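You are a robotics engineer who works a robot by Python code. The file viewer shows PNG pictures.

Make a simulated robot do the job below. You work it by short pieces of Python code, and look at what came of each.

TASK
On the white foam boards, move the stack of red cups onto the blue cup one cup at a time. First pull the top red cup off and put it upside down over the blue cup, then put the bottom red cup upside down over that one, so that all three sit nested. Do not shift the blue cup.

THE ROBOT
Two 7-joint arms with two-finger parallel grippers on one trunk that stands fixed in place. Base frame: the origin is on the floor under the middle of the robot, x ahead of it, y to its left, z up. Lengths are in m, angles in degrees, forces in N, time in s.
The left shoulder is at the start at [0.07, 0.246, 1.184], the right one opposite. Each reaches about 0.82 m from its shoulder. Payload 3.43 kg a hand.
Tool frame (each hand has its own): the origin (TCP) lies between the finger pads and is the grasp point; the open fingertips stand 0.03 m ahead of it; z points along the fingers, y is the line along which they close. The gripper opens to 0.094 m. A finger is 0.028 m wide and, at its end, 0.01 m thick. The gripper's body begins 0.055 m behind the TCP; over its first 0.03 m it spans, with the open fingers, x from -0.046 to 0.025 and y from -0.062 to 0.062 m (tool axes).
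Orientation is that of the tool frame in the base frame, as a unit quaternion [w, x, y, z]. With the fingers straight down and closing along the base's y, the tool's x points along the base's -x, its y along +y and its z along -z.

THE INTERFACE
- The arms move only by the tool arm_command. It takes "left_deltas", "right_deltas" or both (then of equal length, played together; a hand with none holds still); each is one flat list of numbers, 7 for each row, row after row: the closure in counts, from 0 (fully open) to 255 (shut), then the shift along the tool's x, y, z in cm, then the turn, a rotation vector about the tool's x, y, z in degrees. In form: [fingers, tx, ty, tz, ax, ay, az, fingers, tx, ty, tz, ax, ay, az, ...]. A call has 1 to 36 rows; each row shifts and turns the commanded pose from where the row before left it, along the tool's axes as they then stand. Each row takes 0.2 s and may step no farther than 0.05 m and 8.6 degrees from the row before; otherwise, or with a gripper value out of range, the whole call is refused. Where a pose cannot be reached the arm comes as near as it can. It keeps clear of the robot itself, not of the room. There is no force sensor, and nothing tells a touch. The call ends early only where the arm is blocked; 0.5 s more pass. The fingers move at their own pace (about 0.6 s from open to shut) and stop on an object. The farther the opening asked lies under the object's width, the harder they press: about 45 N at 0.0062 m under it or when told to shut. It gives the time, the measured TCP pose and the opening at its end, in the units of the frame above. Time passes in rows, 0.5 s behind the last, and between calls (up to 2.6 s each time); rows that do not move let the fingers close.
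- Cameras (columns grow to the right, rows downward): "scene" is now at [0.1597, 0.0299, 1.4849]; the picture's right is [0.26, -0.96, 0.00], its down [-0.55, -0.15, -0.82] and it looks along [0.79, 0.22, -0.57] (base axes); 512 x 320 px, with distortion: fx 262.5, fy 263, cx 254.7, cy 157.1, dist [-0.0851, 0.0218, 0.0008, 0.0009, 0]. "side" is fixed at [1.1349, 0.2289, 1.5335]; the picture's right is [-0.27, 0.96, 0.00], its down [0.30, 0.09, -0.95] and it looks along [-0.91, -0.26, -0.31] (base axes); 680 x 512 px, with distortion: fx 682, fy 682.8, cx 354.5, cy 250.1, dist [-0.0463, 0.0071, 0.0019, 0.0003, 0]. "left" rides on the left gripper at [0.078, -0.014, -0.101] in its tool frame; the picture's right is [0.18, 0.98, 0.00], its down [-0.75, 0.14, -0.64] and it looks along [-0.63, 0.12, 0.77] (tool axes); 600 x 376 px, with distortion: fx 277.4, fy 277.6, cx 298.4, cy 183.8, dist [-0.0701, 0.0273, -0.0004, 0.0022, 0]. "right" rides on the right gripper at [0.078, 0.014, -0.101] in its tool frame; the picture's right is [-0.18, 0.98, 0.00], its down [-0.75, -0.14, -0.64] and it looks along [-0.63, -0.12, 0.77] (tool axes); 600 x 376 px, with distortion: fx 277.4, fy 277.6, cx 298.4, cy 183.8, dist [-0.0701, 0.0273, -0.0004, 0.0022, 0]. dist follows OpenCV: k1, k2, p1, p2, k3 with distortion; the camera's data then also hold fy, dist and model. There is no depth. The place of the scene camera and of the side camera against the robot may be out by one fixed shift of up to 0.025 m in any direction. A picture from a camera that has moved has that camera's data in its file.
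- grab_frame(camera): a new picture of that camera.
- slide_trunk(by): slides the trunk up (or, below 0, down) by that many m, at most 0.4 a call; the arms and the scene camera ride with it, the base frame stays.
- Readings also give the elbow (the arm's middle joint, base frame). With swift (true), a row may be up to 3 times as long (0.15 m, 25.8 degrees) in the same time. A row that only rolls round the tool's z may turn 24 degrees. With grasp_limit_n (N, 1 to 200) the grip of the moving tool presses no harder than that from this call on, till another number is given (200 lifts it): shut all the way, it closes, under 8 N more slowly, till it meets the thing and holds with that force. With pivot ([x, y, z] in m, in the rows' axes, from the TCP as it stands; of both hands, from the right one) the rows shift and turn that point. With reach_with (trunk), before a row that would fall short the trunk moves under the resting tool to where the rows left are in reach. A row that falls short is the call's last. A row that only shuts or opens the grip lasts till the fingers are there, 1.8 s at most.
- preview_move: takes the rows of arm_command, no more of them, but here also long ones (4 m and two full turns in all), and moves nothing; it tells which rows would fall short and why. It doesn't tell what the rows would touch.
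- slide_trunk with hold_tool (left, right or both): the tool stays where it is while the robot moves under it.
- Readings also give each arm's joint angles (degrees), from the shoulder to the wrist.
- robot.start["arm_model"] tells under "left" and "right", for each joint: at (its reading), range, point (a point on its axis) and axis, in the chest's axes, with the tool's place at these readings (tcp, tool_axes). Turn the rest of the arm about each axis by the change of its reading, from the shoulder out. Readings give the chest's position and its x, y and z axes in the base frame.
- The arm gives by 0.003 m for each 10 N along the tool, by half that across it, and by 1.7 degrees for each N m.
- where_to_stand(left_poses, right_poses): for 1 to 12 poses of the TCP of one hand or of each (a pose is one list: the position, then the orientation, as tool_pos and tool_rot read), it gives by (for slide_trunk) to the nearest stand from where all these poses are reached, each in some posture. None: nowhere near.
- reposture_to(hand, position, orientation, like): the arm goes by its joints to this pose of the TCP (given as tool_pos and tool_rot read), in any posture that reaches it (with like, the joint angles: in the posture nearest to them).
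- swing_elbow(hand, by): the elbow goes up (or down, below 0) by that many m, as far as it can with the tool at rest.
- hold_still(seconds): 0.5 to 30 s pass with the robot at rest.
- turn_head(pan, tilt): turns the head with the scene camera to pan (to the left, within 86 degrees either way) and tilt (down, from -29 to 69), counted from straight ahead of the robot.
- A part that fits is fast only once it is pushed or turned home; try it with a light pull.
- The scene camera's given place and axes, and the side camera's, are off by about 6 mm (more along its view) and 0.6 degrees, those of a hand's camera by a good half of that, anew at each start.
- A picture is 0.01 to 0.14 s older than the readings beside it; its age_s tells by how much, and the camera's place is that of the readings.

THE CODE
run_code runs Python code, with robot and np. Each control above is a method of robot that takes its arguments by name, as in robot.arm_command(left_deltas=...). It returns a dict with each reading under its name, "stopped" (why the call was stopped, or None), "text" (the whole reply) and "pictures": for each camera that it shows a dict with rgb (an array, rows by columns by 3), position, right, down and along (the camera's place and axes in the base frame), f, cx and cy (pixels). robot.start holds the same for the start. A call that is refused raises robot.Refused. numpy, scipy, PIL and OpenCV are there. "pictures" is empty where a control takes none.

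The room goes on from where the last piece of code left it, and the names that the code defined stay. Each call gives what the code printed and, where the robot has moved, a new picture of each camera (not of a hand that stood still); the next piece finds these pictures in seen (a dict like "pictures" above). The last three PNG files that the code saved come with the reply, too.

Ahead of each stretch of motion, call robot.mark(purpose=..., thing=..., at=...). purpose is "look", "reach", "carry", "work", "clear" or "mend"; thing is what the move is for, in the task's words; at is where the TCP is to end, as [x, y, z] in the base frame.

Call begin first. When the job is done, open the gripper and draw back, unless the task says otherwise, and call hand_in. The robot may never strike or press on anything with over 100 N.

Request:
begin()

```text
The code runs in /workdir/runs/start0.
t: 0.0
left_tool_pos: [0.4882, 0.2673, 1.3765]
left_tool_rot: [0.0, -0.001, 1.0, 0.0]
left_opening: 0.0941
left_joint angles: [159.3, 22.4, 33.8, 61.5, 94.2, 140.5, 142.4]
left_elbow: [0.1913, 0.3409, 1.4319]
right_tool_pos: [0.4999, -0.1857, 1.4178]
right_tool_rot: [0.0, 0.0, 1.0, 0.0]
right_opening: 0.0942
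right_joint angles: [156.2, -4.4, 4.3, 40.3, 116.2, 155.3, 120.4]
right_elbow: [0.2127, -0.2209, 1.437]
trunk travel left (down, up): [-0.764, 0.076]
chest position: [0.0, 0.0003, 1.1838]
chest axes: [[1.0, 0.0, -0.0001], [0.0, 1.0, -0.0001], [0.0001, 0.0001, 1.0]]
head pan, tilt: [15.3, 34.8]
at 0 s; pictures: scene, right, left, side
```

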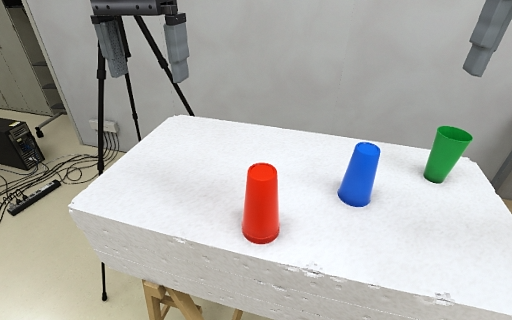

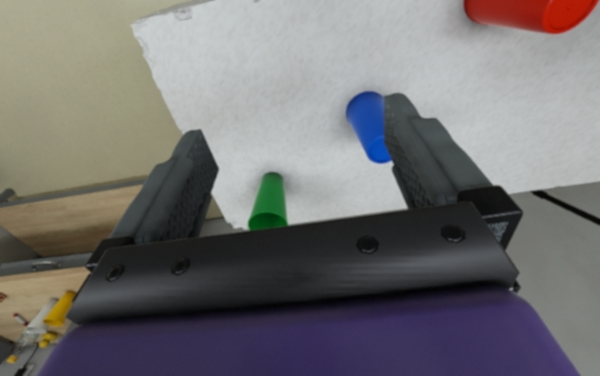

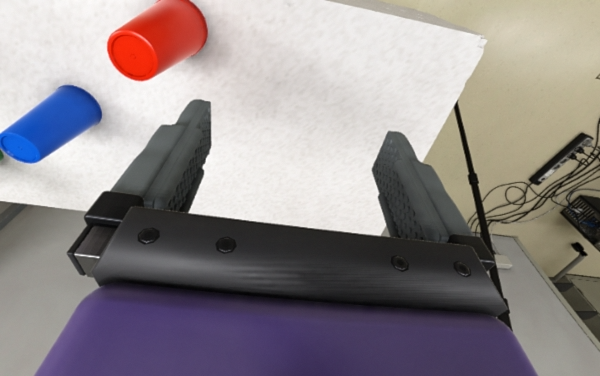

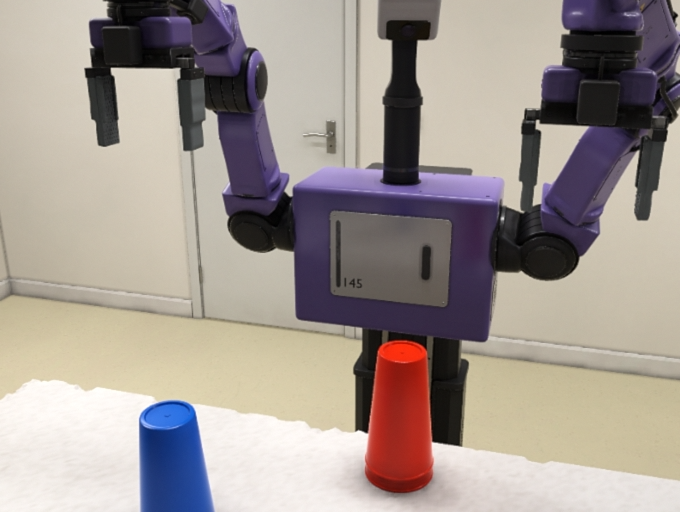

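```python
import numpy as np, cv2
from PIL import Image
S=robot.start
print(S.keys())
for k,v in S['pictures'].items():
    print(k,{a:(b if a!='rgb' else b.shape) for a,b in v.items()})
print(S['arm_model'])
print(S['text'])
def crop(p,box,sc,fn):
    im=Image.fromarray(p['rgb']).crop(box); im=im.resize((im.width*sc,im.height*sc),Image.BICUBIC); im.save(fn)
P0=S['pictures']
crop(P0['scene'],(220,110,490,260),5,'a.png')
crop(P0['side'],(340,325,460,505),6,'b.png')
crop(P0['left'],(0,0,230,180),5,'c.png')
```

```text
dict_keys(['stopped', 'text', 't', 'left_tool_pos', 'left_tool_rot', 'left_opening', 'left_joint angles', 'left_elbow', 'right_tool_pos', 'right_tool_rot', 'right_opening', 'right_joint angles', 'right_elbow', 'trunk travel left (down, up)', 'chest position', 'chest axes', 'head pan, tilt', 'pictures', 'arm_model'])
scene {'position': array([0.1597, 0.0299, 1.4849]), 'right': array([ 0.2631, -0.9648,  0.    ]), 'down': array([-0.5507, -0.1502, -0.8211]), 'along': array([ 0.7921,  0.216 , -0.5708]), 'f': 262.5, 'cx': 254.7, 'cy': 157.1, 'fy': 263.0, 'dist': array([-0.0851,  0.0218,  0.0008,  0.0009,  0.    ]), 'model': 'radial', 'age_s': 0.044, 'rgb': (320, 512, 3)}
right {'position': array([ 0.4229, -0.1717,  1.5175]), 'right': array([0.1831, 0.9831, 0.001 ]), 'down': array([ 0.7537, -0.141 ,  0.6419]), 'along': array([ 0.6312, -0.1168, -0.7668]), 'f': 277.4, 'cx': 298.4, 'cy': 183.8, 'fy': 277.6, 'dist': array([-0.0701,  0.0273, -0.0004,  0.0022,  0.    ]), 'model': 'radial', 'age_s': 0.038, 'rgb': (376, 600, 3)}
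left {'position': array([0.4117, 0.2546, 1.4773]), 'right': array([-0.1848,  0.9827,  0.001 ]), 'down': array([0.7528, 0.141 , 0.6429]), 'along': array([ 0.6317,  0.1196, -0.7659]), 'f': 277.4, 'cx': 298.4, 'cy': 183.8, 'fy': 277.6, 'dist': array([-0.0701,  0.0273, -0.0004,  0.0022,  0.    ]), 'model': 'radial', 'age_s': 0.044, 'rgb': (376, 600, 3)}
side {'position': array([1.1349, 0.2289, 1.5335]), 'right': array([-0.2722,  0.9622,  0.    ]), 'down': array([ 0.303 ,  0.0857, -0.9491]), 'along': array([-0.9133, -0.2584, -0.3148]), 'f': 682.0, 'cx': 354.5, 'cy': 250.1, 'fy': 682.8, 'dist': array([-0.0463,  0.0071,  0.0019,  0.0003,  0.    ]), 'model': 'radial', 'age_s': 0.068, 'rgb': (512, 680, 3)}
{'left': {'at': [159.35, 22.42, 33.82, 61.54, 94.24, 140.47, 142.4], 'range': [[-66.0, 170.0], [-23.0, 147.0], [-147.0, 147.0], [2.0, 144.0], [-164.0, 164.0], [-164.0, 164.0], [-172.0, 172.0]], 'point': [[0.0698, 0.177, 0.0001], [0.0698, 0.2462, 0.0001], [0.0982, 0.2793, 0.0752], [0.1895, 0.3414, 0.2478], [0.2828, 0.3297, 0.3069], [0.4885, 0.2681, 0.3818], [0.4886, 0.2681, 0.3268]], 'axis': [[0.0, -1.0, -0.0001], [-0.9358, 0.0, 0.3526], [-0.3259, -0.3814, -0.865], [0.409, 0.768, -0.4928], [-0.9046, 0.2705, -0.3293], [-0.5296, 0.6857, 0.4993], [-0.0012, 0.0003, 1.0]], 'slides': [False, False, False, False, False, False, False], 'tcp': [0.4887, 0.2681, 0.1918], 'tool_axes': [[-1.0, -0.0009, -0.0012], [-0.0009, 1.0, -0.0003], [0.0012, -0.0003, -1.0]]}, 'right': {'at': [156.21, -4.44, 4.25, 40.34, 116.24, 155.29, 120.44], 'range': [[-66.0, 170.0], [-23.0, 147.0], [-147.0, 147.0], [2.0, 144.0], [-164.0, 164.0], [-164.0, 164.0], [-172.0, 172.0]], 'point': [[0.0698, -0.1771, 0.0001], [0.0698, -0.2463, 0.0001], [0.1048, -0.2396, 0.0793], [0.2133, -0.2217, 0.2521], [0.2963, -0.2105, 0.3251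], [0.5, -0.1862, 0.4233], [0.5, -0.1862, 0.3683]], 'axis': [[0.0, -1.0, -0.0001], [0.9151, 0.0, -0.4033], [0.4021, 0.0774, 0.9123], [-0.099, 0.9942, -0.0407], [0.8956, 0.1069, 0.4317], [0.7469, 0.4389, -0.4995], [0.0008, 0.0001, -1.0]], 'slides': [False, False, False, False, False, False, False], 'tcp': [0.5001, -0.1862, 0.2333], 'tool_axes': [[-1.0, -0.0003, -0.0008], [-0.0003, 1.0, 0.0001], [0.0008, 0.0001, -1.0]]}}
t: 0.0
left_tool_pos: [0.4882, 0.2673, 1.3765]
left_tool_rot: [0.0, -0.001, 1.0, 0.0]
left_opening: 0.0941
left_joint angles: [159.3, 22.4, 33.8, 61.5, 94.2, 140.5, 142.4]
left_elbow: [0.1913, 0.3409, 1.4319]
right_tool_pos: [0.4999, -0.1857, 1.4178]
right_tool_rot: [0.0, 0.0, 1.0, 0.0]
right_opening: 0.0942
right_joint angles: [156.2, -4.4, 4.3, 40.3, 116.2, 155.3, 120.4]
right_elbow: [0.2127, -0.2209, 1.437]
trunk travel left (down, up): [-0.764, 0.076]
chest position: [0.0, 0.0003, 1.1838]
chest axes: [[1.0, 0.0, -0.0001], [0.0, 1.0, -0.0001], [0.0001, 0.0001, 1.0]]
head pan, tilt: [15.3, 34.8]
at 0 s; pictures: a.png, b.png, c.png
```

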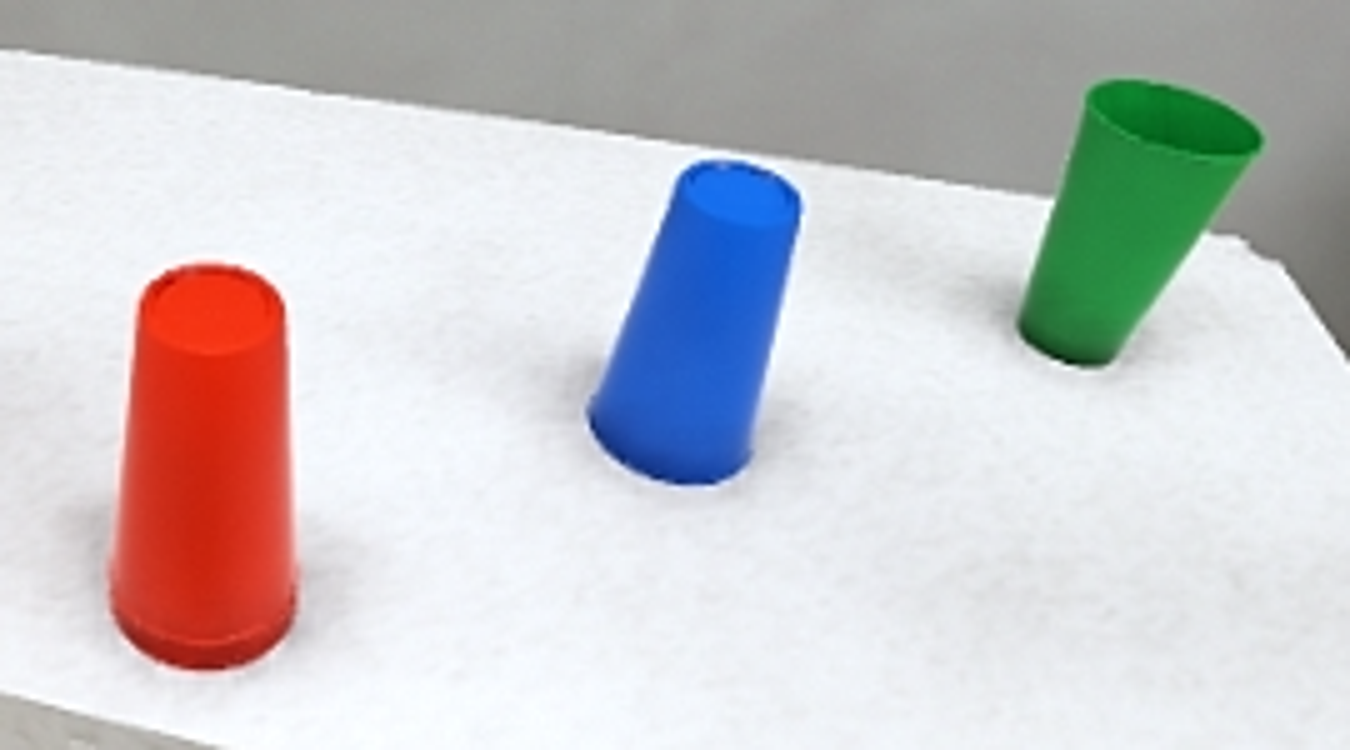

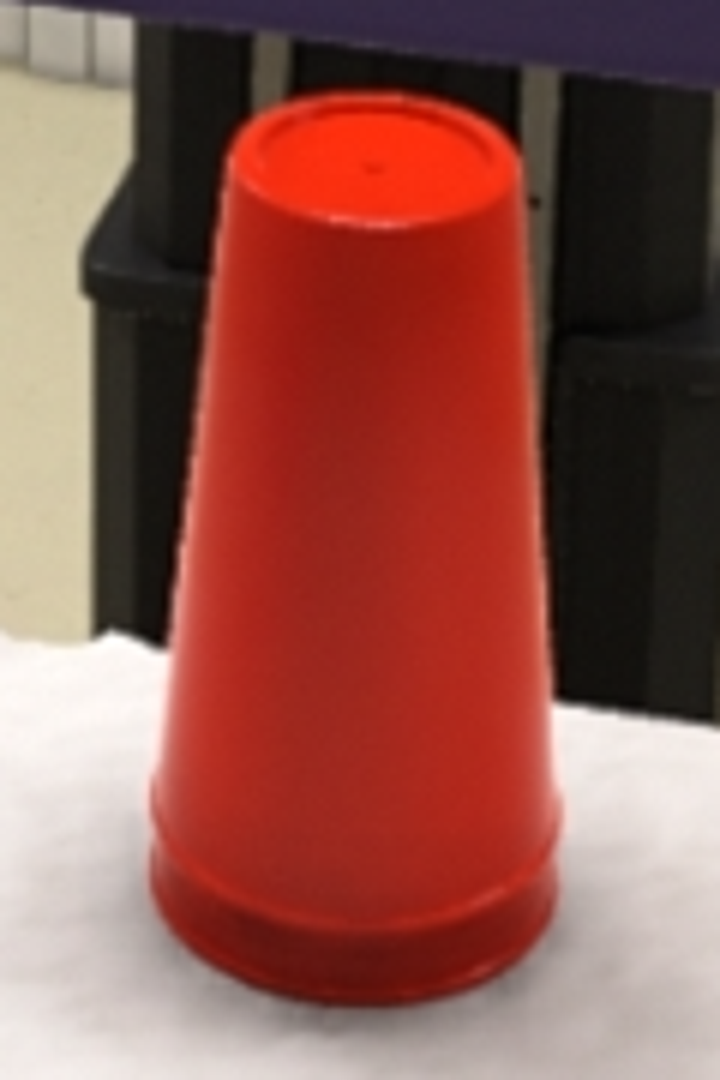

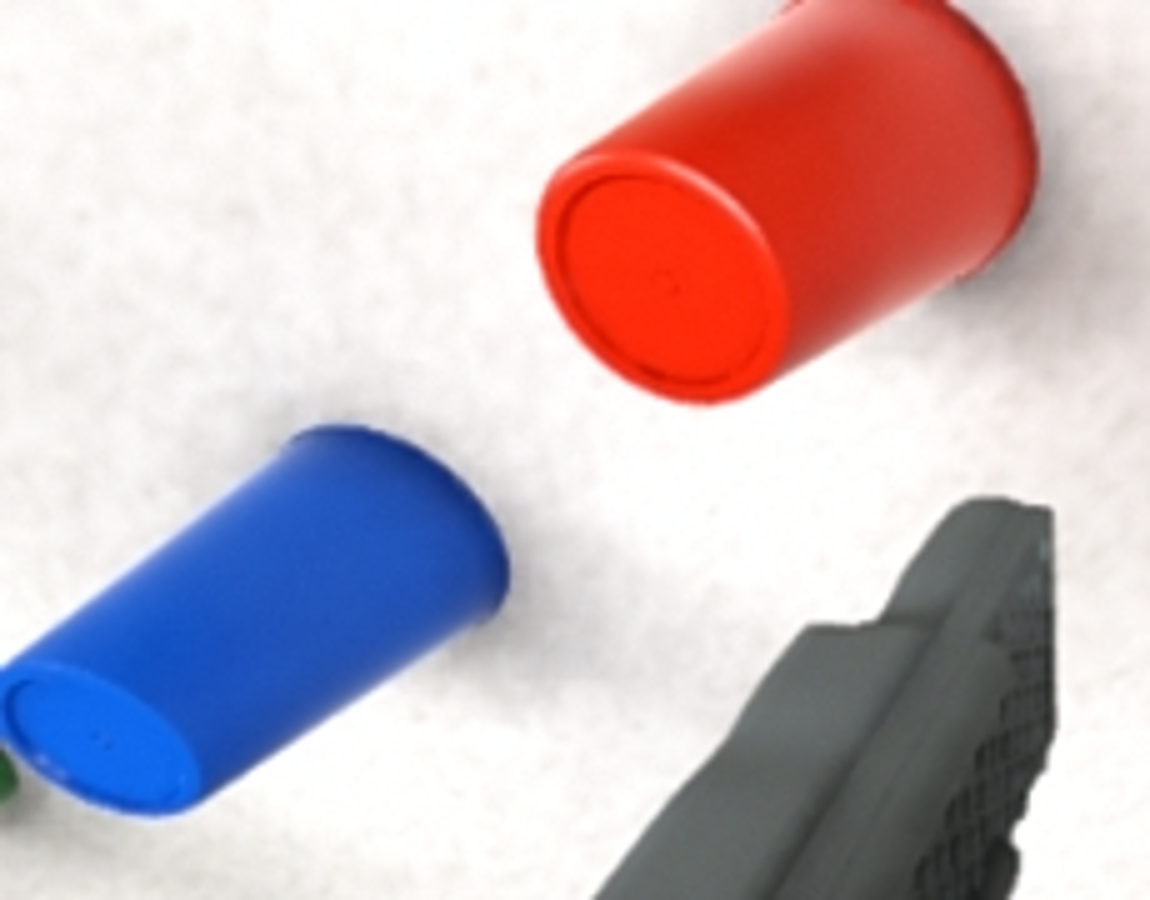

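```python
from scipy.optimize import least_squares
from scipy.spatial.transform import Rotation as Rot
def KD(p): return np.array([[p['f'],0,p['cx']],[0,p.get('fy',p['f']),p['cy']],[0,0,1.]]), np.array(p['dist'],float)
def Rc(p): return np.array([p['right'],p['down'],p['along']],float)
def proj(p,X):
    X=np.atleast_2d(X).astype(float); K,D=KD(p)
    c=(X-p['position'])@Rc(p).T
    return cv2.projectPoints(c,np.zeros(3),np.zeros(3),K,D)[0][:,0,:]
def ray(p,uv):
    K,D=KD(p)
    n=cv2.undistortPointsIter(np.array([[uv]],float),K,D,None,None,(3,50,1e-9))[0,0]
    d=np.array([n[0],n[1],1])@Rc(p); return np.array(p['position']),d/np.linalg.norm(d)
def tri(obs):
    A=np.zeros((3,3));b=np.zeros(3);rs=[]
    for p,uv in obs:
        o,d=ray(p,uv);M=np.eye(3)-np.outer(d,d);A+=M;b+=M@o;rs.append((o,M))
    X=np.linalg.solve(A,b);return X,[np.round(M@(X-o),4) for o,M in rs]
def onz(p,uv,z):
    o,d=ray(p,uv);return o+d*(z-o[2])/d[2]
def c2(u,v,box,sc): return (box[0]+(u+.5)/sc-.5,box[1]+(v+.5)/sc-.5)
obsR=[(P0['scene'],c2(212,308,(220,110),5)),(P0['side'],c2(375,158,(340,325),6)),(P0['left'],c2(664,277,(0,0),5))]
print(tri(obsR)); print(tri(obsR[1:])); print(tri(obsR[::2]))
obsB=[(P0['scene'],c2(740,193,(220,110),5)),(P0['side'],(167,414)),(P0['left'],c2(99,738,(0,0),5))]
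print(tri(obsB)); print(tri(obsB[1:])); print(tri(obsB[::2]))
crop(P0['side'],(120,385,230,512),7,'a.png')
crop(P0['right'],(330,0,600,180),5,'b.png')
```

```text
(array([0.50726991, 0.10935591, 1.20894978]), [array([ 0.0011, -0.0021,  0.0008]), array([ 0.0001,  0.0067, -0.0028]), array([-0.0012, -0.0047,  0.002 ])])
(array([0.50824509, 0.10830745, 1.20933037]), [array([ 0.0003,  0.0056, -0.0028]), array([-0.0003, -0.0056,  0.0028])])
(array([0.5094976 , 0.1125917 , 1.20503332]), [array([-0.0003,  0.0003, -0.0003]), array([ 0.0003, -0.0003,  0.0003])])
(array([ 0.66109128, -0.0773879 ,  1.18979122]), [array([-0.0004,  0.001 , -0.0011]), array([ 0.0006,  0.0061, -0.0066]), array([-0.0002, -0.0071,  0.0077])])
(array([ 0.66071601, -0.07692469,  1.18918495]), [array([ 0.0005,  0.0068, -0.007 ]), array([-0.0005, -0.0068,  0.007 ])])
(array([ 0.66718486, -0.07765189,  1.18197913]), [array([-0.0021,  0.0024, -0.0044]), array([ 0.0021, -0.0024,  0.0044])])
at 0 s; pictures: a.png, b.png
```

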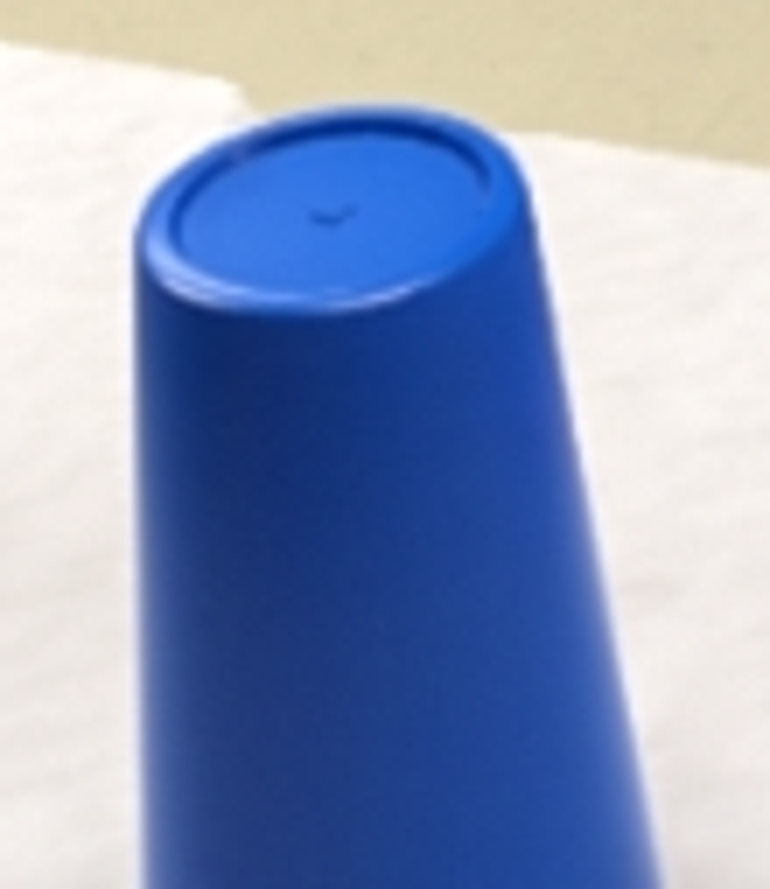

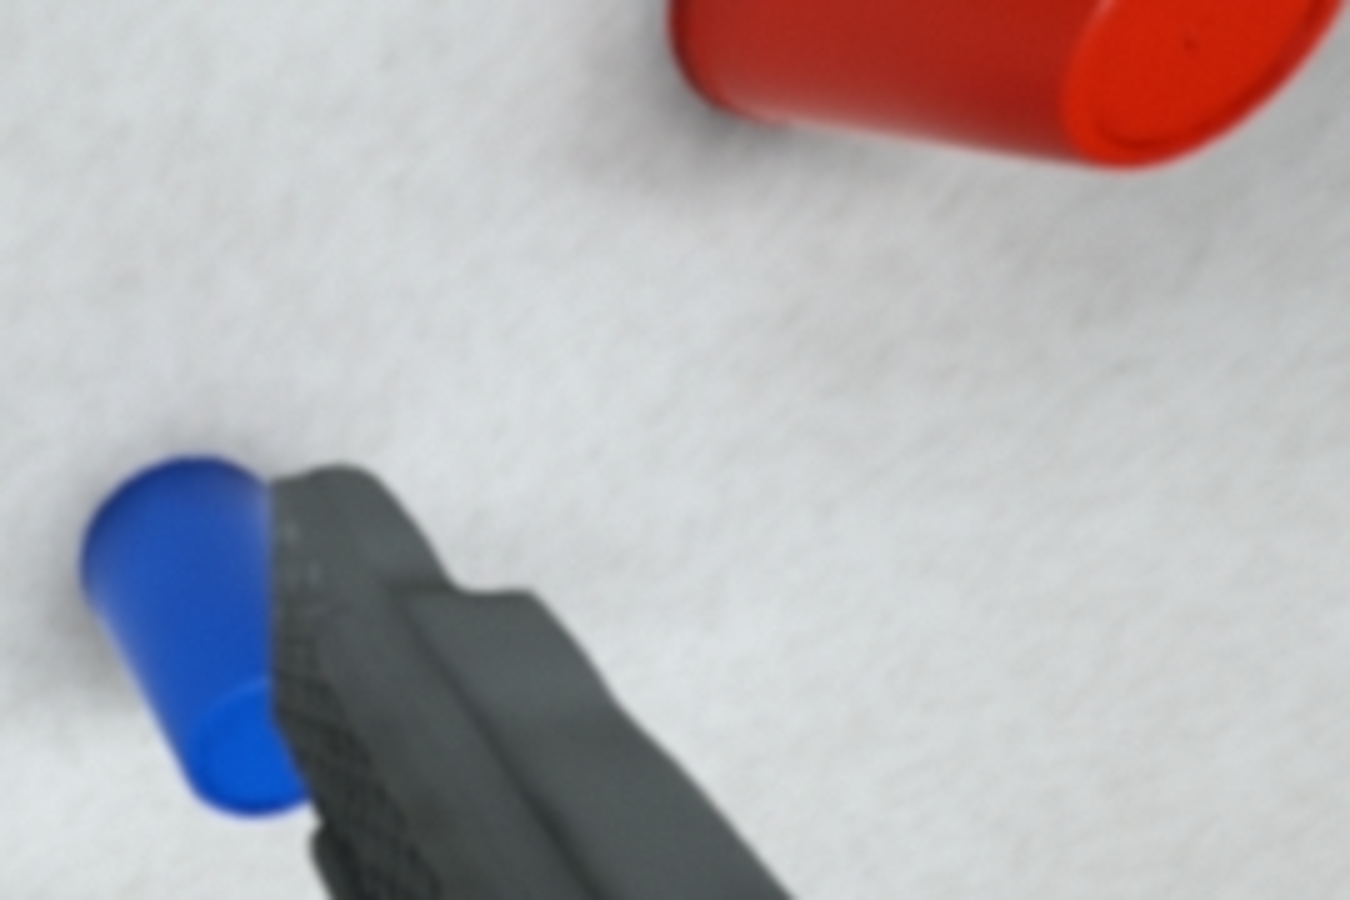

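```python
from scipy import ndimage as ndi
from scipy.spatial import ConvexHull
import skimage
```

```text
Traceback (most recent call last):
  File "code3", line 4, in <module>
    import skimage
ModuleNotFoundError: No module named 'skimage'
at 0 s; pictures: none, as the robot has not moved
```

```python
from scipy import ndimage as ndi
from scipy.spatial import ConvexHull
def score(rgb,col):
    a=rgb.astype(float);r,g,b=a[...,0],a[...,1],a[...,2]
    if col=='r': return r-np.maximum(g,b)
    if col=='b': return b-r
def outline(p,col,th=35,seed=None):
    s=score(p['rgb'],col)
    if col=='b':
        a=p['rgb'].astype(float); s=np.minimum(s,2.5*(a[...,2]-a[...,1])); s=np.where(a[...,1]>=a[...,0]-3,s,0)
    up=4
    su=cv2.resize(s.astype(np.float32),None,fx=up,fy=up,interpolation=cv2.INTER_LINEAR)
    m=su>th
    lab,n=ndi.label(m)
    if seed is None: k=1+np.argmax(ndi.sum(m,lab,range(1,n+1)))
    else: k=lab[int(seed[1]*up),int(seed[0]*up)]
    m=ndi.binary_fill_holes(lab==k).astype(np.uint8)
    c=max(cv2.findContours(m,cv2.RETR_EXTERNAL,cv2.CHAIN_APPROX_NONE)[0],key=len)[:,0,:]
    c=(c+.5)/up-.5
    h,w=s.shape
    c=c[(c[:,0]>2)&(c[:,1]>2)&(c[:,0]<w-3)&(c[:,1]<h-3)]
    return c[::6]
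def show(p,ptsets,box,sc,fn=None):
    im=np.array(Image.fromarray(p['rgb']).crop(box).resize(((box[2]-box[0])*sc,(box[3]-box[1])*sc),Image.BICUBIC))
    for pts,col in ptsets:
        for u,v in pts: cv2.circle(im,(int(round((u-box[0]+.5)*sc-.5)),int(round((v-box[1]+.5)*sc-.5))),1,col,-1)
    if fn: Image.fromarray(im).save(fn)
    return im
OL={}
seeds={('scene','r'):(262,200),('scene','b'):(360,175),('side','r'):(400,420),('side','b'):(170,460),('left','r'):(160,35),('left','b'):(55,120),('right','r'):(520,10),('right','b'):(368,120)}
for (c,k),sd in seeds.items():
    OL[c,k]=outline(P0[c],k,40,sd)
show(P0['scene'],[(OL['scene','r'],(0,255,0)),(OL['scene','b'],(0,255,0))],(220,130,400,260),6,'a.png')
show(P0['side'],[(OL['side','r'],(0,255,0)),(OL['side','b'],(0,255,0))],(120,330,450,512),4,'b.png')
show(P0['left'],[(OL['left','r'],(0,255,0)),(OL['left','b'],(0,255,0))],(0,0,230,180),5,'c.png')
```

```text
at 0 s; pictures: a.png, b.png, c.png
```

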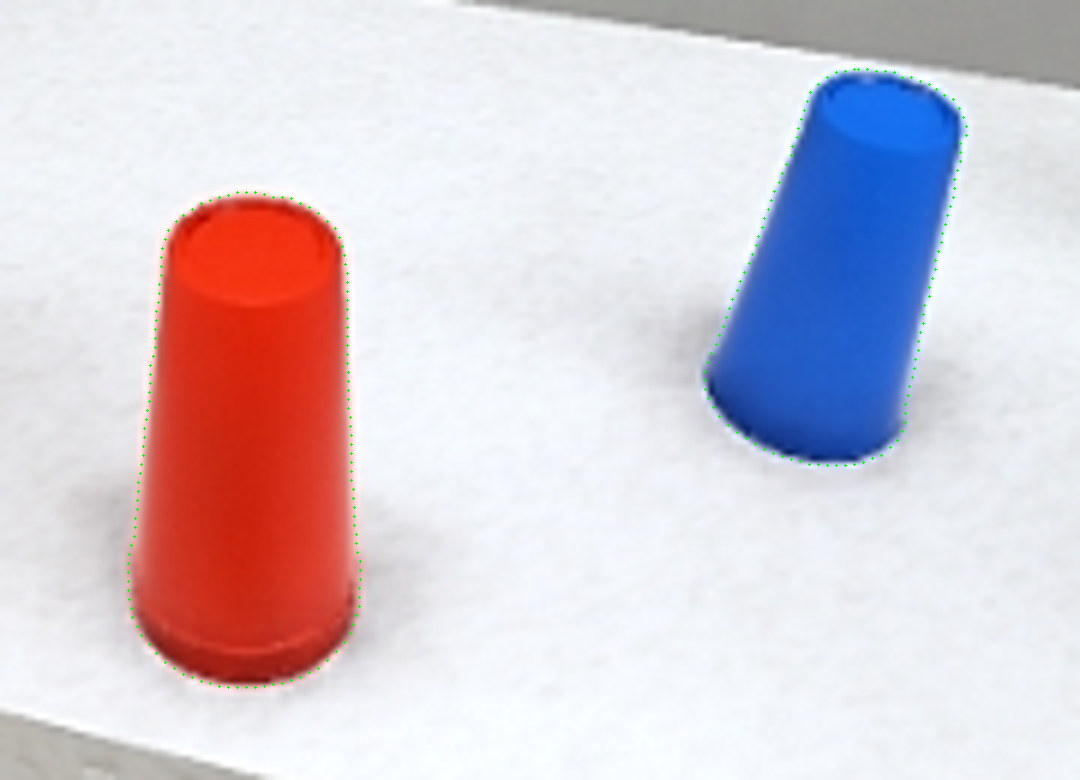

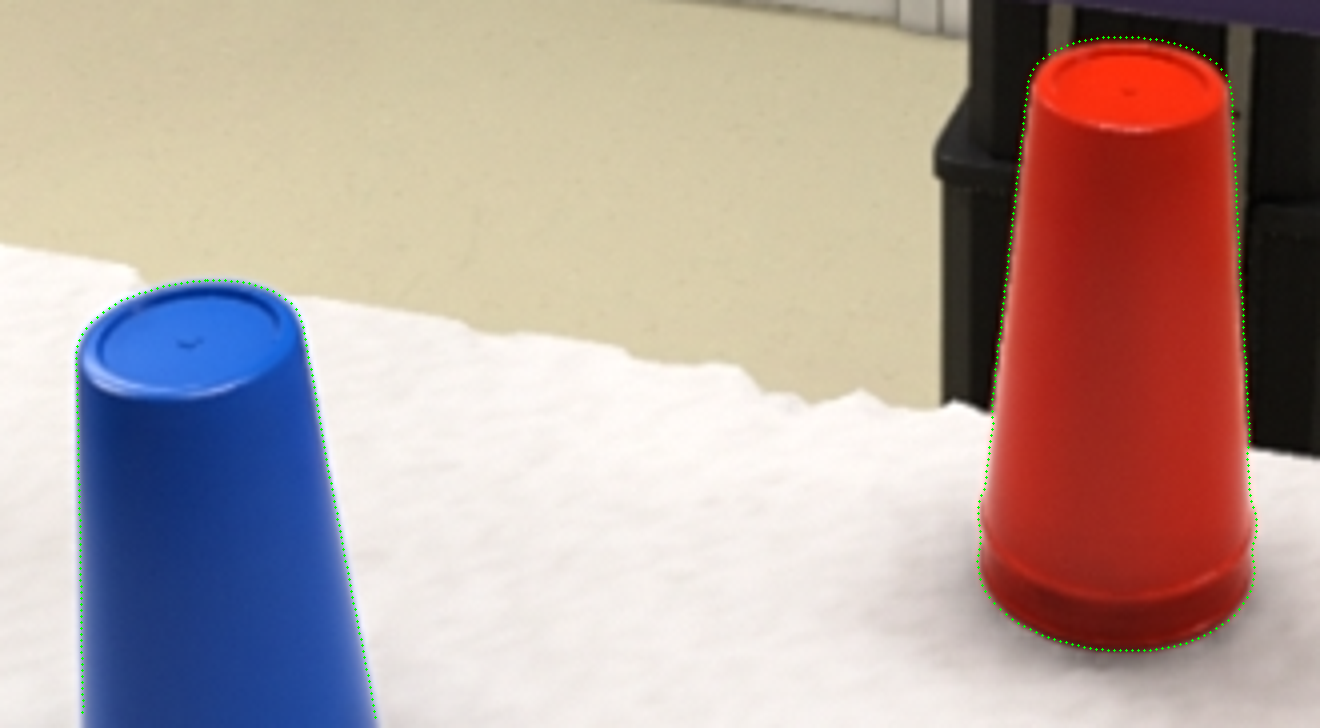

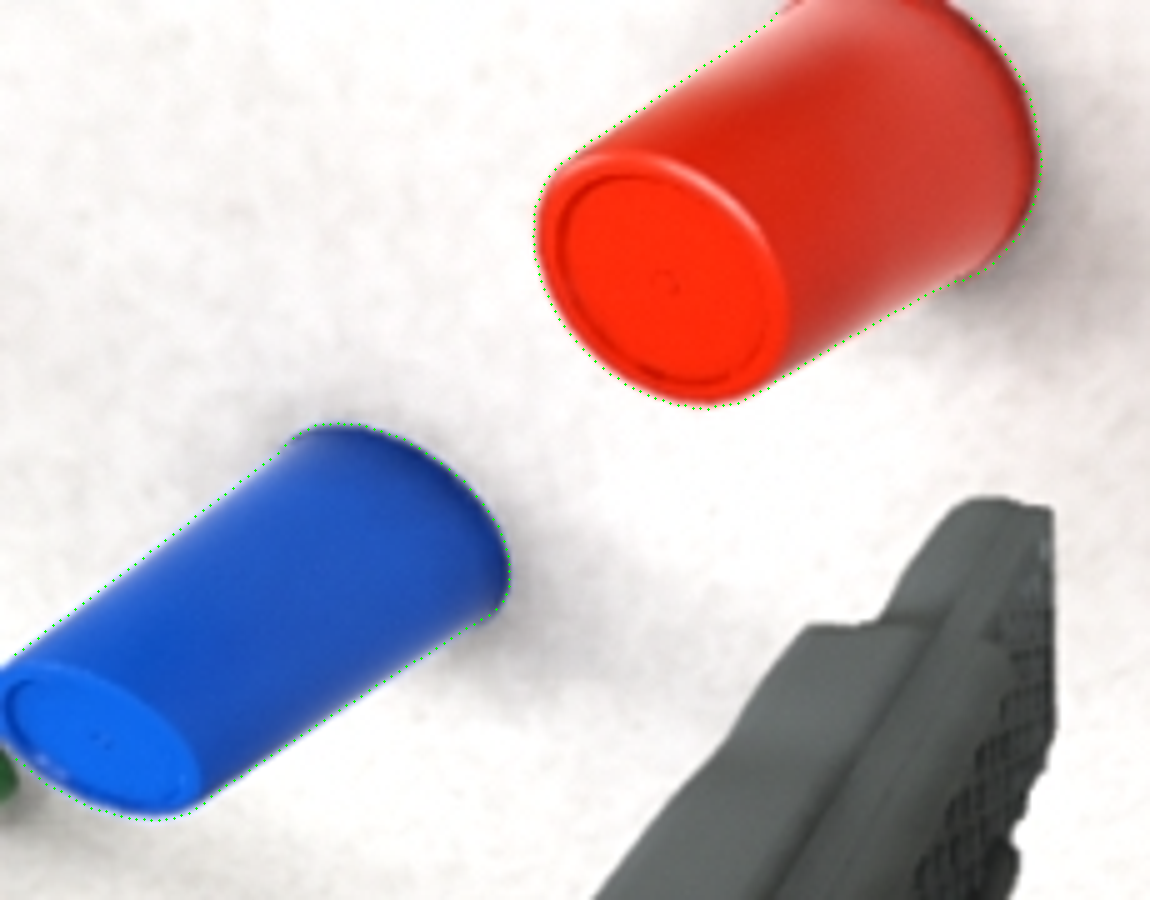

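```python
OL['right','b']=np.array([q for q in OL['right','b'] if q[0]<381])
ang=np.linspace(0,2*np.pi,72,endpoint=False)
def circ(x,y,z,r): return np.c_[x+r*np.cos(ang),y+r*np.sin(ang),np.full(len(ang),z)]
def adj(p,d,w,Rt=None):
    q=dict(p)
    if Rt is not None: d=Rt@d; w=Rt@w
    R=Rot.from_rotvec(w).as_matrix()
    q['position']=np.array(p['position'])+d
    for k in('right','down','along'): q[k]=R@np.array(p[k])
    return q
def sd_hull(P2,pts):
    h=ConvexHull(P2); return (pts@h.equations[:,:2].T+h.equations[:,2]).max(1)
def sil(p,rings,pts):
    return sd_hull(proj(p,np.vstack([circ(*r) for r in rings])),pts)
def qR(q): return Rot.from_quat([q[1],q[2],q[3],q[0]]).as_matrix()
RT={'left':qR(S['left_tool_rot']),'right':qR(S['right_tool_rot'])}
cams=['scene','side','left','right']
def camset(x):
    out={}
    for i,c in enumerate(cams):
        d=x[12+6*i:15+6*i].copy();w=x[15+6*i:18+6*i]
        if i<2: d=d+x[9:12]
        out[c]=adj(P0[c],d,w,RT.get(c))
    return out
def res(x):
    rx,ry,bx,by,z0,H,rt,rb,dz=x[:9]
    C=camset(x);r=[]
    for (c,k),pts in OL.items():
        if k=='r': rings=[(rx,ry,z0,rb),(rx,ry,z0+dz,rb),(rx,ry,z0+dz+H,rt)]
        else: rings=[(bx,by,z0,rb),(bx,by,z0+H,rt)]
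        r.append((sil(C[c],rings,pts)-0.5)/0.5*np.sqrt(15/len(pts)))
    r.append(x[9:12]/0.012)
    for i in range(4):
        r.append(x[12+6*i:15+6*i]/(0.004 if i<2 else 0.0022)); r.append(x[15+6*i:18+6*i]/np.radians(0.4 if i<2 else 0.22))
    return np.concatenate(r)
x0=np.r_[0.508,0.11,0.665,-0.077,1.07,0.12,0.023,0.035,0.012,np.zeros(27)]
f=least_squares(res,x0,x_scale=0.01,loss='soft_l1')
np.set_printoptions(precision=4,suppress=True,linewidth=160)
print(f.x[:9],f.x[9:12],f.cost);print(f.x[12:].reshape(4,6))
print(np.sqrt(np.diag(np.linalg.inv(f.jac.T@f.jac)))[:12])
X0=f.x
```

```text
[ 0.5134  0.1024  0.6689 -0.0857  1.0375  0.134   0.0248  0.0369  0.0167] [ 0.0119 -0.0057 -0.0197] 36.956101272453196
[[-0.0009 -0.0033 -0.0008 -0.0071  0.0039  0.0058]
 [ 0.002   0.0023 -0.0004  0.0034 -0.0011 -0.0058]
 [ 0.0027 -0.0016 -0.0008 -0.0019 -0.0001  0.002 ]
 [-0.0018  0.002   0.0004 -0.0045 -0.0016  0.0023]]
[0.0028 0.0025 0.0032 0.0028 0.0036 0.0011 0.0002 0.0003 0.0007 0.0045 0.005  0.004 ]
at 0 s; pictures: none, as the robot has not moved
```

```python
from scipy.spatial.transform import Slerp
def Ryp(yaw,pit):
    y,p=np.radians([yaw,pit])
    z=np.array([np.cos(p)*np.cos(y),np.cos(p)*np.sin(y),-np.sin(p)]);yy=np.array([-np.sin(y),np.cos(y),0])
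    return np.c_[np.cross(yy,z),yy,z]
def Rq(R):
    q=Rot.from_matrix(R).as_quat();return [q[3],q[0],q[1],q[2]]
def rows_from(p,R,poses):
    out=[]
    for g,pn,Rn in poses:
        t=R.T@(np.array(pn)-p)*100;w=np.degrees(Rot.from_matrix(R.T@Rn).as_rotvec())
        out+= [float(g)]+[round(float(v),4) for v in np.r_[t,w]]
        p=np.array(pn);R=Rn
    return out
def ease(n): 
    s=np.arange(1,n+1)/n; return 0.5*s+0.5*(3*s**2-2*s**3)
def bez(ctrl,s):
    c=[np.array(a,float) for a in ctrl]
    while len(c)>1: c=[a*(1-s)+b*s for a,b in zip(c[:-1],c[1:])]
    return c[0]
def seg(ctrl,R0,R1,n,g0,g1=None):
    if g1 is None: g1=g0
    sl=Slerp([0,1],Rot.from_matrix([R0,R1]))
    return [(round(g0+(g1-g0)*s),bez(ctrl,s),sl(min(s,1)).as_matrix()) for s in ease(n)]
pR=np.array(S['right_tool_pos']);RR=qR(S['right_tool_rot'])
red=np.array([0.5134,0.1024]);blue=np.array([0.6689,-0.0857])
for yaw,pit in[(25,45),(20,35),(30,55)]:
    G=Ryp(yaw,pit);g=np.r_[red,1.155];pre=g-0.10*G[:,2]
    ps=seg([pR,pre],RR,G,12,0)+seg([pre,g],G,G,3,0)+seg([g,g+[0,0,.15]],G,G,4,0)+seg([g+[0,0,.15],np.r_[blue,1.305]],G,G,7,0)+seg([np.r_[blue,1.305],np.r_[blue,1.15]],G,G,4,0)
    r=robot.preview_move(right_deltas=rows_from(pR,RR,ps));print(yaw,pit,r['text'])
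C=camset(X0)
tips=[]
for h in('left','right'):
    p=np.array(S[h+'_tool_pos']);R=qR(S[h+'_tool_rot'])
    for sy in(-1,1):
        for x in(-.01,.01):
            for y in(.047,.057): tips.append(p+R@[x,sy*y,.03])
tips=np.array(tips)
show(P0['side'],[(proj(C['side'],tips),(0,255,0)),(proj(P0['side'],tips),(255,0,0))],(70,100,680,240),2,'a.png')
show(P0['scene'],[(proj(C['scene'],tips),(0,255,0)),(proj(P0['scene'],tips),(255,0,0))],(80,30,512,110),3,'b.png')
```

```text
25 45 every row is in reach
20 35 right hand would fall short: row 4, 5, 6, 7, 8, 9, 10, 11, 12, 13, 19, 23, 24, 25, 26 (row 4: joint 1, 7 at its end (1 is at the shoulder); short by 0.006 m and 1.0 degrees; another posture of the arm reaches the last pose; with reach_with the robot looks for a place from which the rows are in reach)
30 55 every row is in reach
at 0 s; pictures: scene, side, a.png, b.png
```

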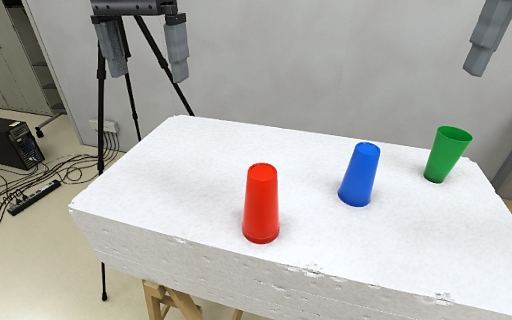

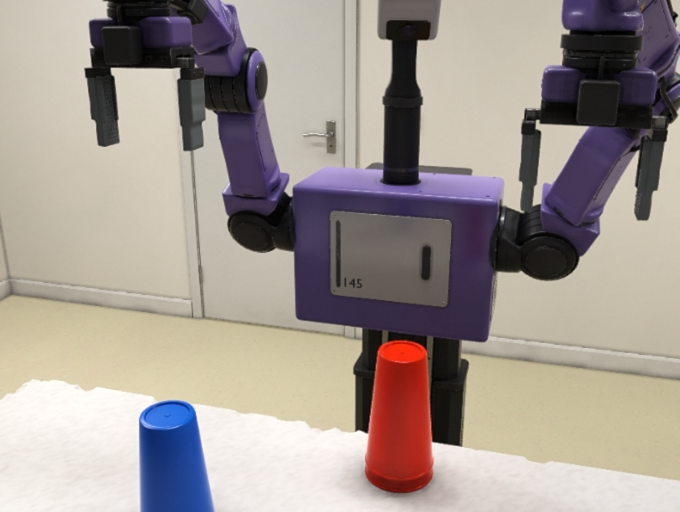

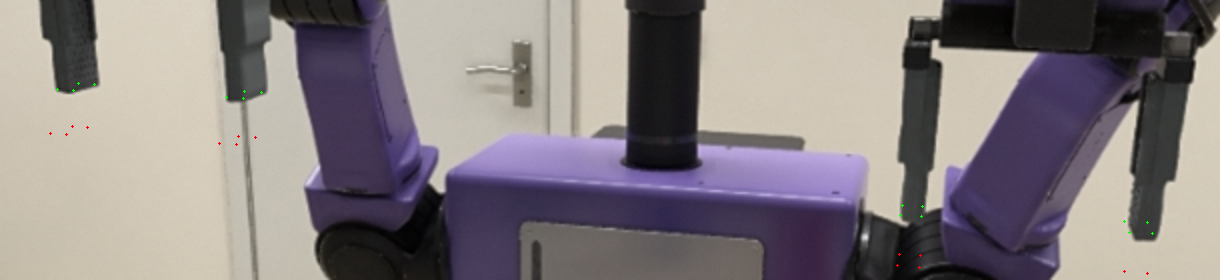

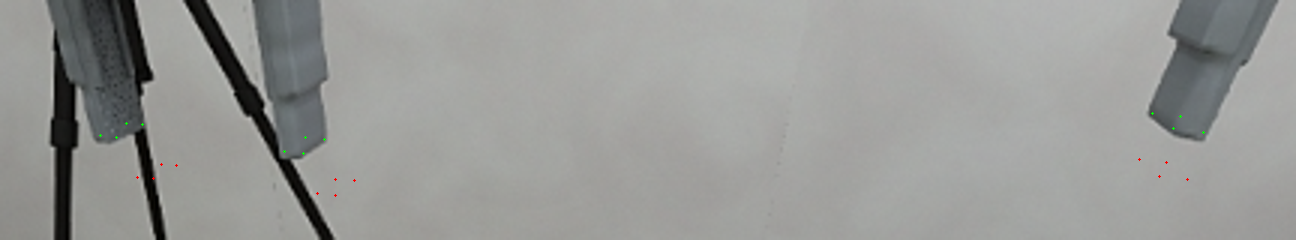

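```python
for yaw,pit in[(25,50),(30,50),(35,50),(20,50),(30,45),(30,42),(25,55),(25,60),(30,60)]:
    G=Ryp(yaw,pit);g=np.r_[red,1.14];pre=g-0.11*G[:,2]
    ps=seg([pR,pre],RR,G,12,0)+seg([pre,g],G,G,3,0)+seg([g,np.r_[red,1.33]],G,G,5,0)+seg([np.r_[red,1.33],np.r_[blue,1.33]],G,G,7,0)+seg([np.r_[blue,1.33],np.r_[blue,1.15]],G,G,5,0)
    r=robot.preview_move(right_deltas=rows_from(pR,RR,ps));print(yaw,pit,r['text'])
print({k:v for k,v in r.items() if k!='pictures'})
```

```text
25 50 every row is in reach
30 50 every row is in reach
35 50 every row is in reach
20 50 every row is in reach
30 45 every row is in reach
30 42 every row is in reach
25 55 every row is in reach
25 60 every row is in reach
30 60 every row is in reach
{'stopped': None, 'text': 'every row is in reach', 'every row is in reach': ''}
at 0 s; pictures: scene, side
```

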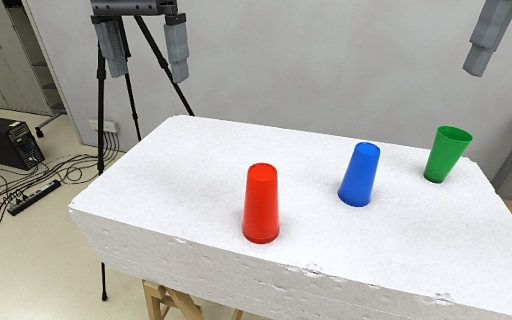

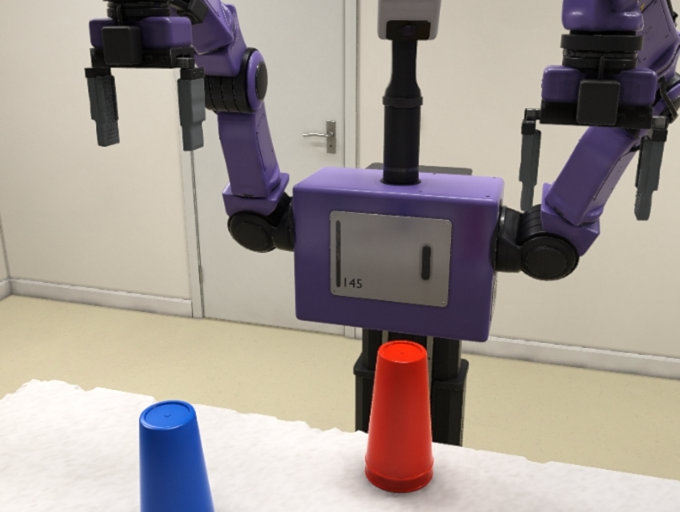

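```python
G=Ryp(30,55)
g=np.r_[red,1.158];pre=g-0.085*G[:,2]
ps=seg([pR,pre-0.09*G[:,2],pre],RR,G,11,0)
rows=rows_from(pR,RR,ps)
a=np.array(rows).reshape(-1,7);print(np.linalg.norm(a[:,1:4],axis=1).max(),np.linalg.norm(a[:,4:],axis=1).max())
pv=robot.preview_move(right_deltas=rows);print(pv['text'])
LOG=[]
def st(r):
    print('stopped',r['stopped'],'t',r['t'],'pos',r['right_tool_pos'],'open',r['right_opening'],'J',r['right_joint angles'],'chest',r['chest position'])
    print(' ori err deg',np.degrees(Rot.from_matrix(qR(r['right_tool_rot'])@G.T).as_rotvec()))
if 'every row' in pv['text']:
    robot.mark(purpose='reach',thing='top red cup',at=[float(v) for v in g])
    r=robot.arm_command(right_deltas=rows);st(r);print(pre);cur=pre.copy();r1=r
```

```text
4.4024849846421965 5.19476074521243
right hand would fall short: row 5, 6, 7, 8, 9, 10 (row 5: joint 1, 7 at its end (1 is at the shoulder); short by 0.029 m and 3.0 degrees; another posture of the arm reaches the last pose; with reach_with the robot looks for a place from which the rows are in reach)
at 0 s; pictures: scene, side
```

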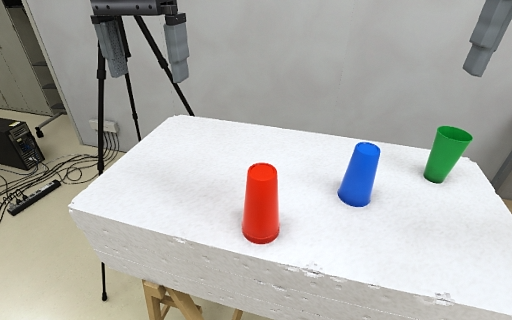

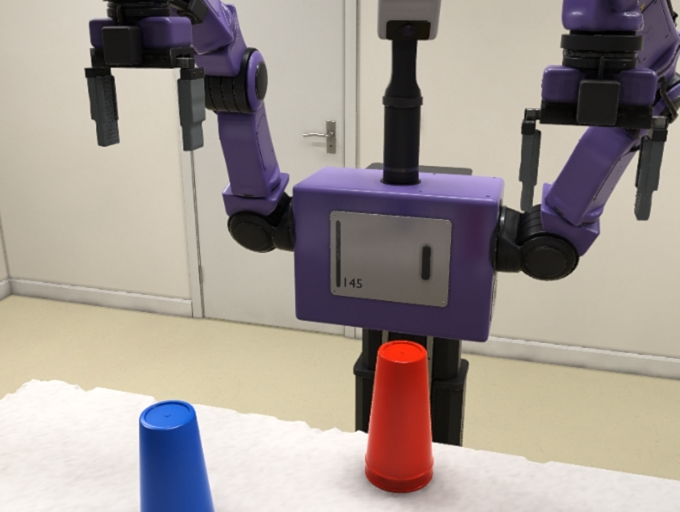

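```python
G=Ryp(30,57)
g=np.r_[red,1.158];pre=g-0.085*G[:,2]
ps=seg([pR,pre],RR,G,11,0)
rows=rows_from(pR,RR,ps)
a=np.array(rows).reshape(-1,7);print(np.linalg.norm(a[:,1:4],axis=1).max(),np.linalg.norm(a[:,4:],axis=1).max())
full=ps+seg([pre,g],G,G,3,0)+seg([g,np.r_[red,1.31]],G,G,5,0)+seg([np.r_[red,1.31],np.r_[blue,1.31]],G,G,7,0)+seg([np.r_[blue,1.31],np.r_[blue,1.15]],G,G,5,0)
pv=robot.preview_move(right_deltas=rows_from(pR,RR,full));print(pv['text'])
if 'every row' in pv['text']:
    robot.mark(purpose='reach',thing='top red cup',at=[float(v) for v in g])
    r=robot.arm_command(right_deltas=rows);st(r);print(pre);cur=pre.copy();r1=r
```

```text
3.701307229885139 5.027522811484797
every row is in reach
stopped None t 4.0 pos [0.4724, 0.0773, 1.2283] open 0.0942 J [85.2, 2.4, 129.0, 96.2, 4.2, 140.1, 172.4] chest [-0.0017, 0.0006, 1.1828]
 ori err deg [ 0.1519 -0.0396  0.1346]
[0.4733 0.0793 1.2293]
at 4 s; pictures: scene, right, side
```

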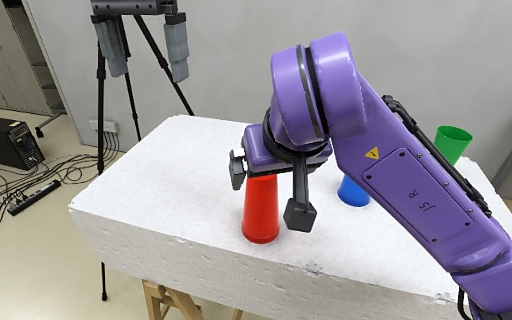

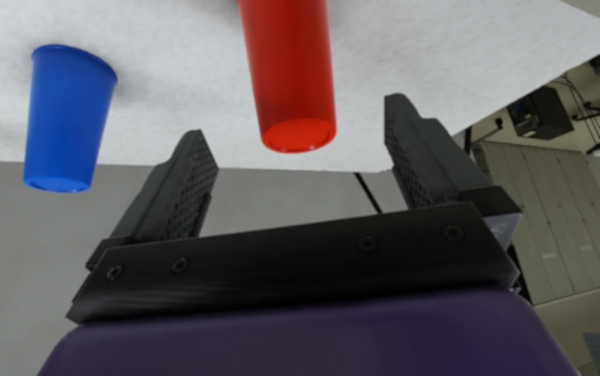

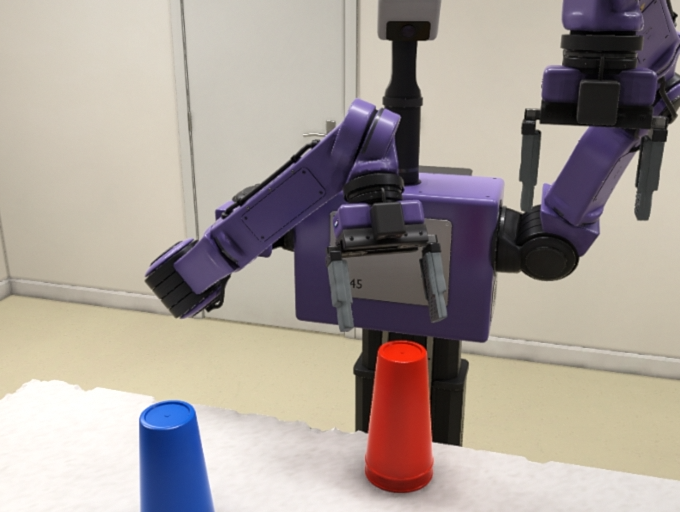

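```python
P1=dict(seen);print(r1['right_elbow'])
OBS=[(c,P0[c],RT.get(c),k,pts) for (c,k),pts in OL.items()]
R1=qR(r1['right_tool_rot'])
for k,sd in(('r',(290,60)),('b',(70,110))):
    OBS.append(('right',P1['right'],R1,k,outline(P1['right'],k,40,sd)))
def cam(x,c,p,Rt):
    i=cams.index(c);d=x[12+6*i:15+6*i].copy();w=x[15+6*i:18+6*i]
    if i<2:d=d+x[9:12]
    return adj(p,d,w,Rt)
def prior(x):
    r=[x[9:12]/0.012]
    for i in range(4):
        r.append(x[12+6*i:15+6*i]/(0.004 if i<2 else 0.0022)); r.append(x[15+6*i:18+6*i]/np.radians(0.4 if i<2 else 0.22))
    return r
def res2(x):
    rx,ry,bx,by,z0,H,rt,rb,dz=x[:9];r=[]
    for c,p,Rt,k,pts in OBS:
        if k=='r': rings=[(rx,ry,z0,rb),(rx,ry,z0+dz,rb),(rx,ry,z0+dz+H,rt)]
        else: rings=[(bx,by,z0,rb),(bx,by,z0+H,rt)]
        r.append((sil(cam(x,c,p,Rt),rings,pts)-0.5)/0.5*np.sqrt(15/len(pts)))
    return np.concatenate(r+prior(x))
f=least_squares(res2,X0,x_scale=0.01,loss='soft_l1');X1=f.x
print(f.x[:9],f.x[9:12],f.cost);print(f.x[12:].reshape(4,6))
print(np.sqrt(np.diag(np.linalg.inv(f.jac.T@f.jac)))[:12])
cr=cam(X1,'right',P1['right'],R1);rx,ry,bx,by,z0,H,rt,rb,dz=X1[:9]
show(P1['right'],[(proj(cr,np.vstack([circ(rx,ry,z0+dz+H,rt),circ(bx,by,z0,rb),circ(bx,by,z0+H,rt)])),(0,255,0))],(0,0,460,220),3,'a.png')
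tp=np.array([np.array(r1['right_tool_pos'])+R1@[x,sy*y,.03] for sy in(-1,1) for x in(-.007,.007) for y in(.047,.057)])
show(P1['side'],[(proj(cam(X1,'side',P1['side'],None),tp),(0,255,0))],(310,230,470,380),7,'b.png')
AM=S['arm_model']
def fk(h,q):
    m=AM[h];R=np.eye(3);t=np.zeros(3);pts=[]
    for i in range(7):
        a=np.array(m['axis'][i]);a=a/np.linalg.norm(a);p=np.array(m['point'][i]);pts.append(R@p+t)
        Ri=Rot.from_rotvec(a*np.radians(q[i]-m['at'][i])).as_matrix()
        t=R@(p-Ri@p)+t;R=R@Ri
    ch=np.array([0,0,1.1838])
    return R@np.array(m['tcp'])+t+ch,R@np.array(m['tool_axes']).T,np.array(pts)+ch
def ik(h,p,R,q0):
    rg=np.array(AM[h]['range']);q0=np.clip(q0,rg[:,0]+.01,rg[:,1]-.01)
    def e(q):
        a,b,_=fk(h,q);return np.r_[(a-p)*1000,np.degrees(Rot.from_matrix(b@R.T).as_rotvec())*3,(q-q0)*0.01]
    s=least_squares(e,q0,bounds=(rg[:,0],rg[:,1]));return s.x,np.abs(s.fun[:6]).max()
q=np.array(r1['right_joint angles']);print(fk('right',q)[0])
for w in[np.r_[red,1.158],np.r_[red,1.14],np.r_[red,1.22],np.r_[red,1.31],np.r_[(red+blue)/2,1.31],np.r_[blue,1.31],np.r_[blue,1.22],np.r_[blue,1.155]]:
    q,e=ik('right',w,G,q);print(w,np.round(q),round(e,2),'elbow',fk('right',q)[2][3])
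Cs=cam(X1,'scene',P0['scene'],None)
print([onz(Cs,uv,z0) for uv in[(68,207),(300,268),(510,312)]], onz(Cs,(435,177),z0))
```

```text
[0.3632, -0.2359, 1.1761]
[ 0.519   0.1039  0.6737 -0.0842  1.0393  0.1341  0.0248  0.0367  0.0159] [ 0.0168 -0.0055 -0.0195] 48.54014079760161
[[-0.0006 -0.0013 -0.0008 -0.0066  0.0017  0.0038]
 [ 0.0019  0.0007 -0.0003  0.0022 -0.0008 -0.0108]
 [-0.0028  0.0001 -0.0011 -0.001  -0.0022  0.0044]
 [-0.0069  0.0022  0.0003 -0.0088 -0.0019  0.0039]]
[0.0011 0.0019 0.0014 0.0022 0.0019 0.0005 0.0001 0.0001 0.0005 0.0035 0.0041 0.0038]
[0.4726 0.0776 1.2293]
[0.5134 0.1024 1.158 ] [ 74.  -2. 128.  91.  -2. 130. 172.] 0.0 elbow [ 0.3522 -0.213   1.1221]
[0.5134 0.1024 1.14  ] [ 71.  -2. 128.  92.  -4. 129. 172.] 0.0 elbow [ 0.3484 -0.2135  1.1063]
[0.5134 0.1024 1.22  ] [ 83.  -4. 131.  85.  -1. 135. 168.] 0.0 elbow [ 0.357  -0.2021  1.1686]
[0.5134 0.1024 1.31  ] [ 98.  -8. 134.  71.   3. 139. 162.] 0.0 elbow [ 0.3482 -0.1851  1.2425]
[0.5912 0.0084 1.31  ] [ 96.   2. 138.  66.   7. 134. 151.] 0.0 elbow [ 0.356  -0.2352  1.2353]
[ 0.6689 -0.0857  1.31  ] [ 99.   5. 142.  48.  10. 125. 138.] 0.0 elbow [ 0.3528 -0.2553  1.2513]
[ 0.6689 -0.0857  1.22  ] [ 83.  10. 143.  66.   8. 122. 144.] 0.0 elbow [ 0.3584 -0.2814  1.1714]
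[ 0.6689 -0.0857  1.155 ] [ 73.  12. 144.  73.   7. 118. 147.] 0.0 elbow [ 0.3507 -0.2906  1.1219]
[array([0.4531, 0.541 , 1.0393]), array([0.4525, 0.0133, 1.0393]), array([ 0.4571, -0.3278,  1.0393])] [ 0.8051 -0.3017  1.0393]
at 4 s; pictures: a.png, b.png
```

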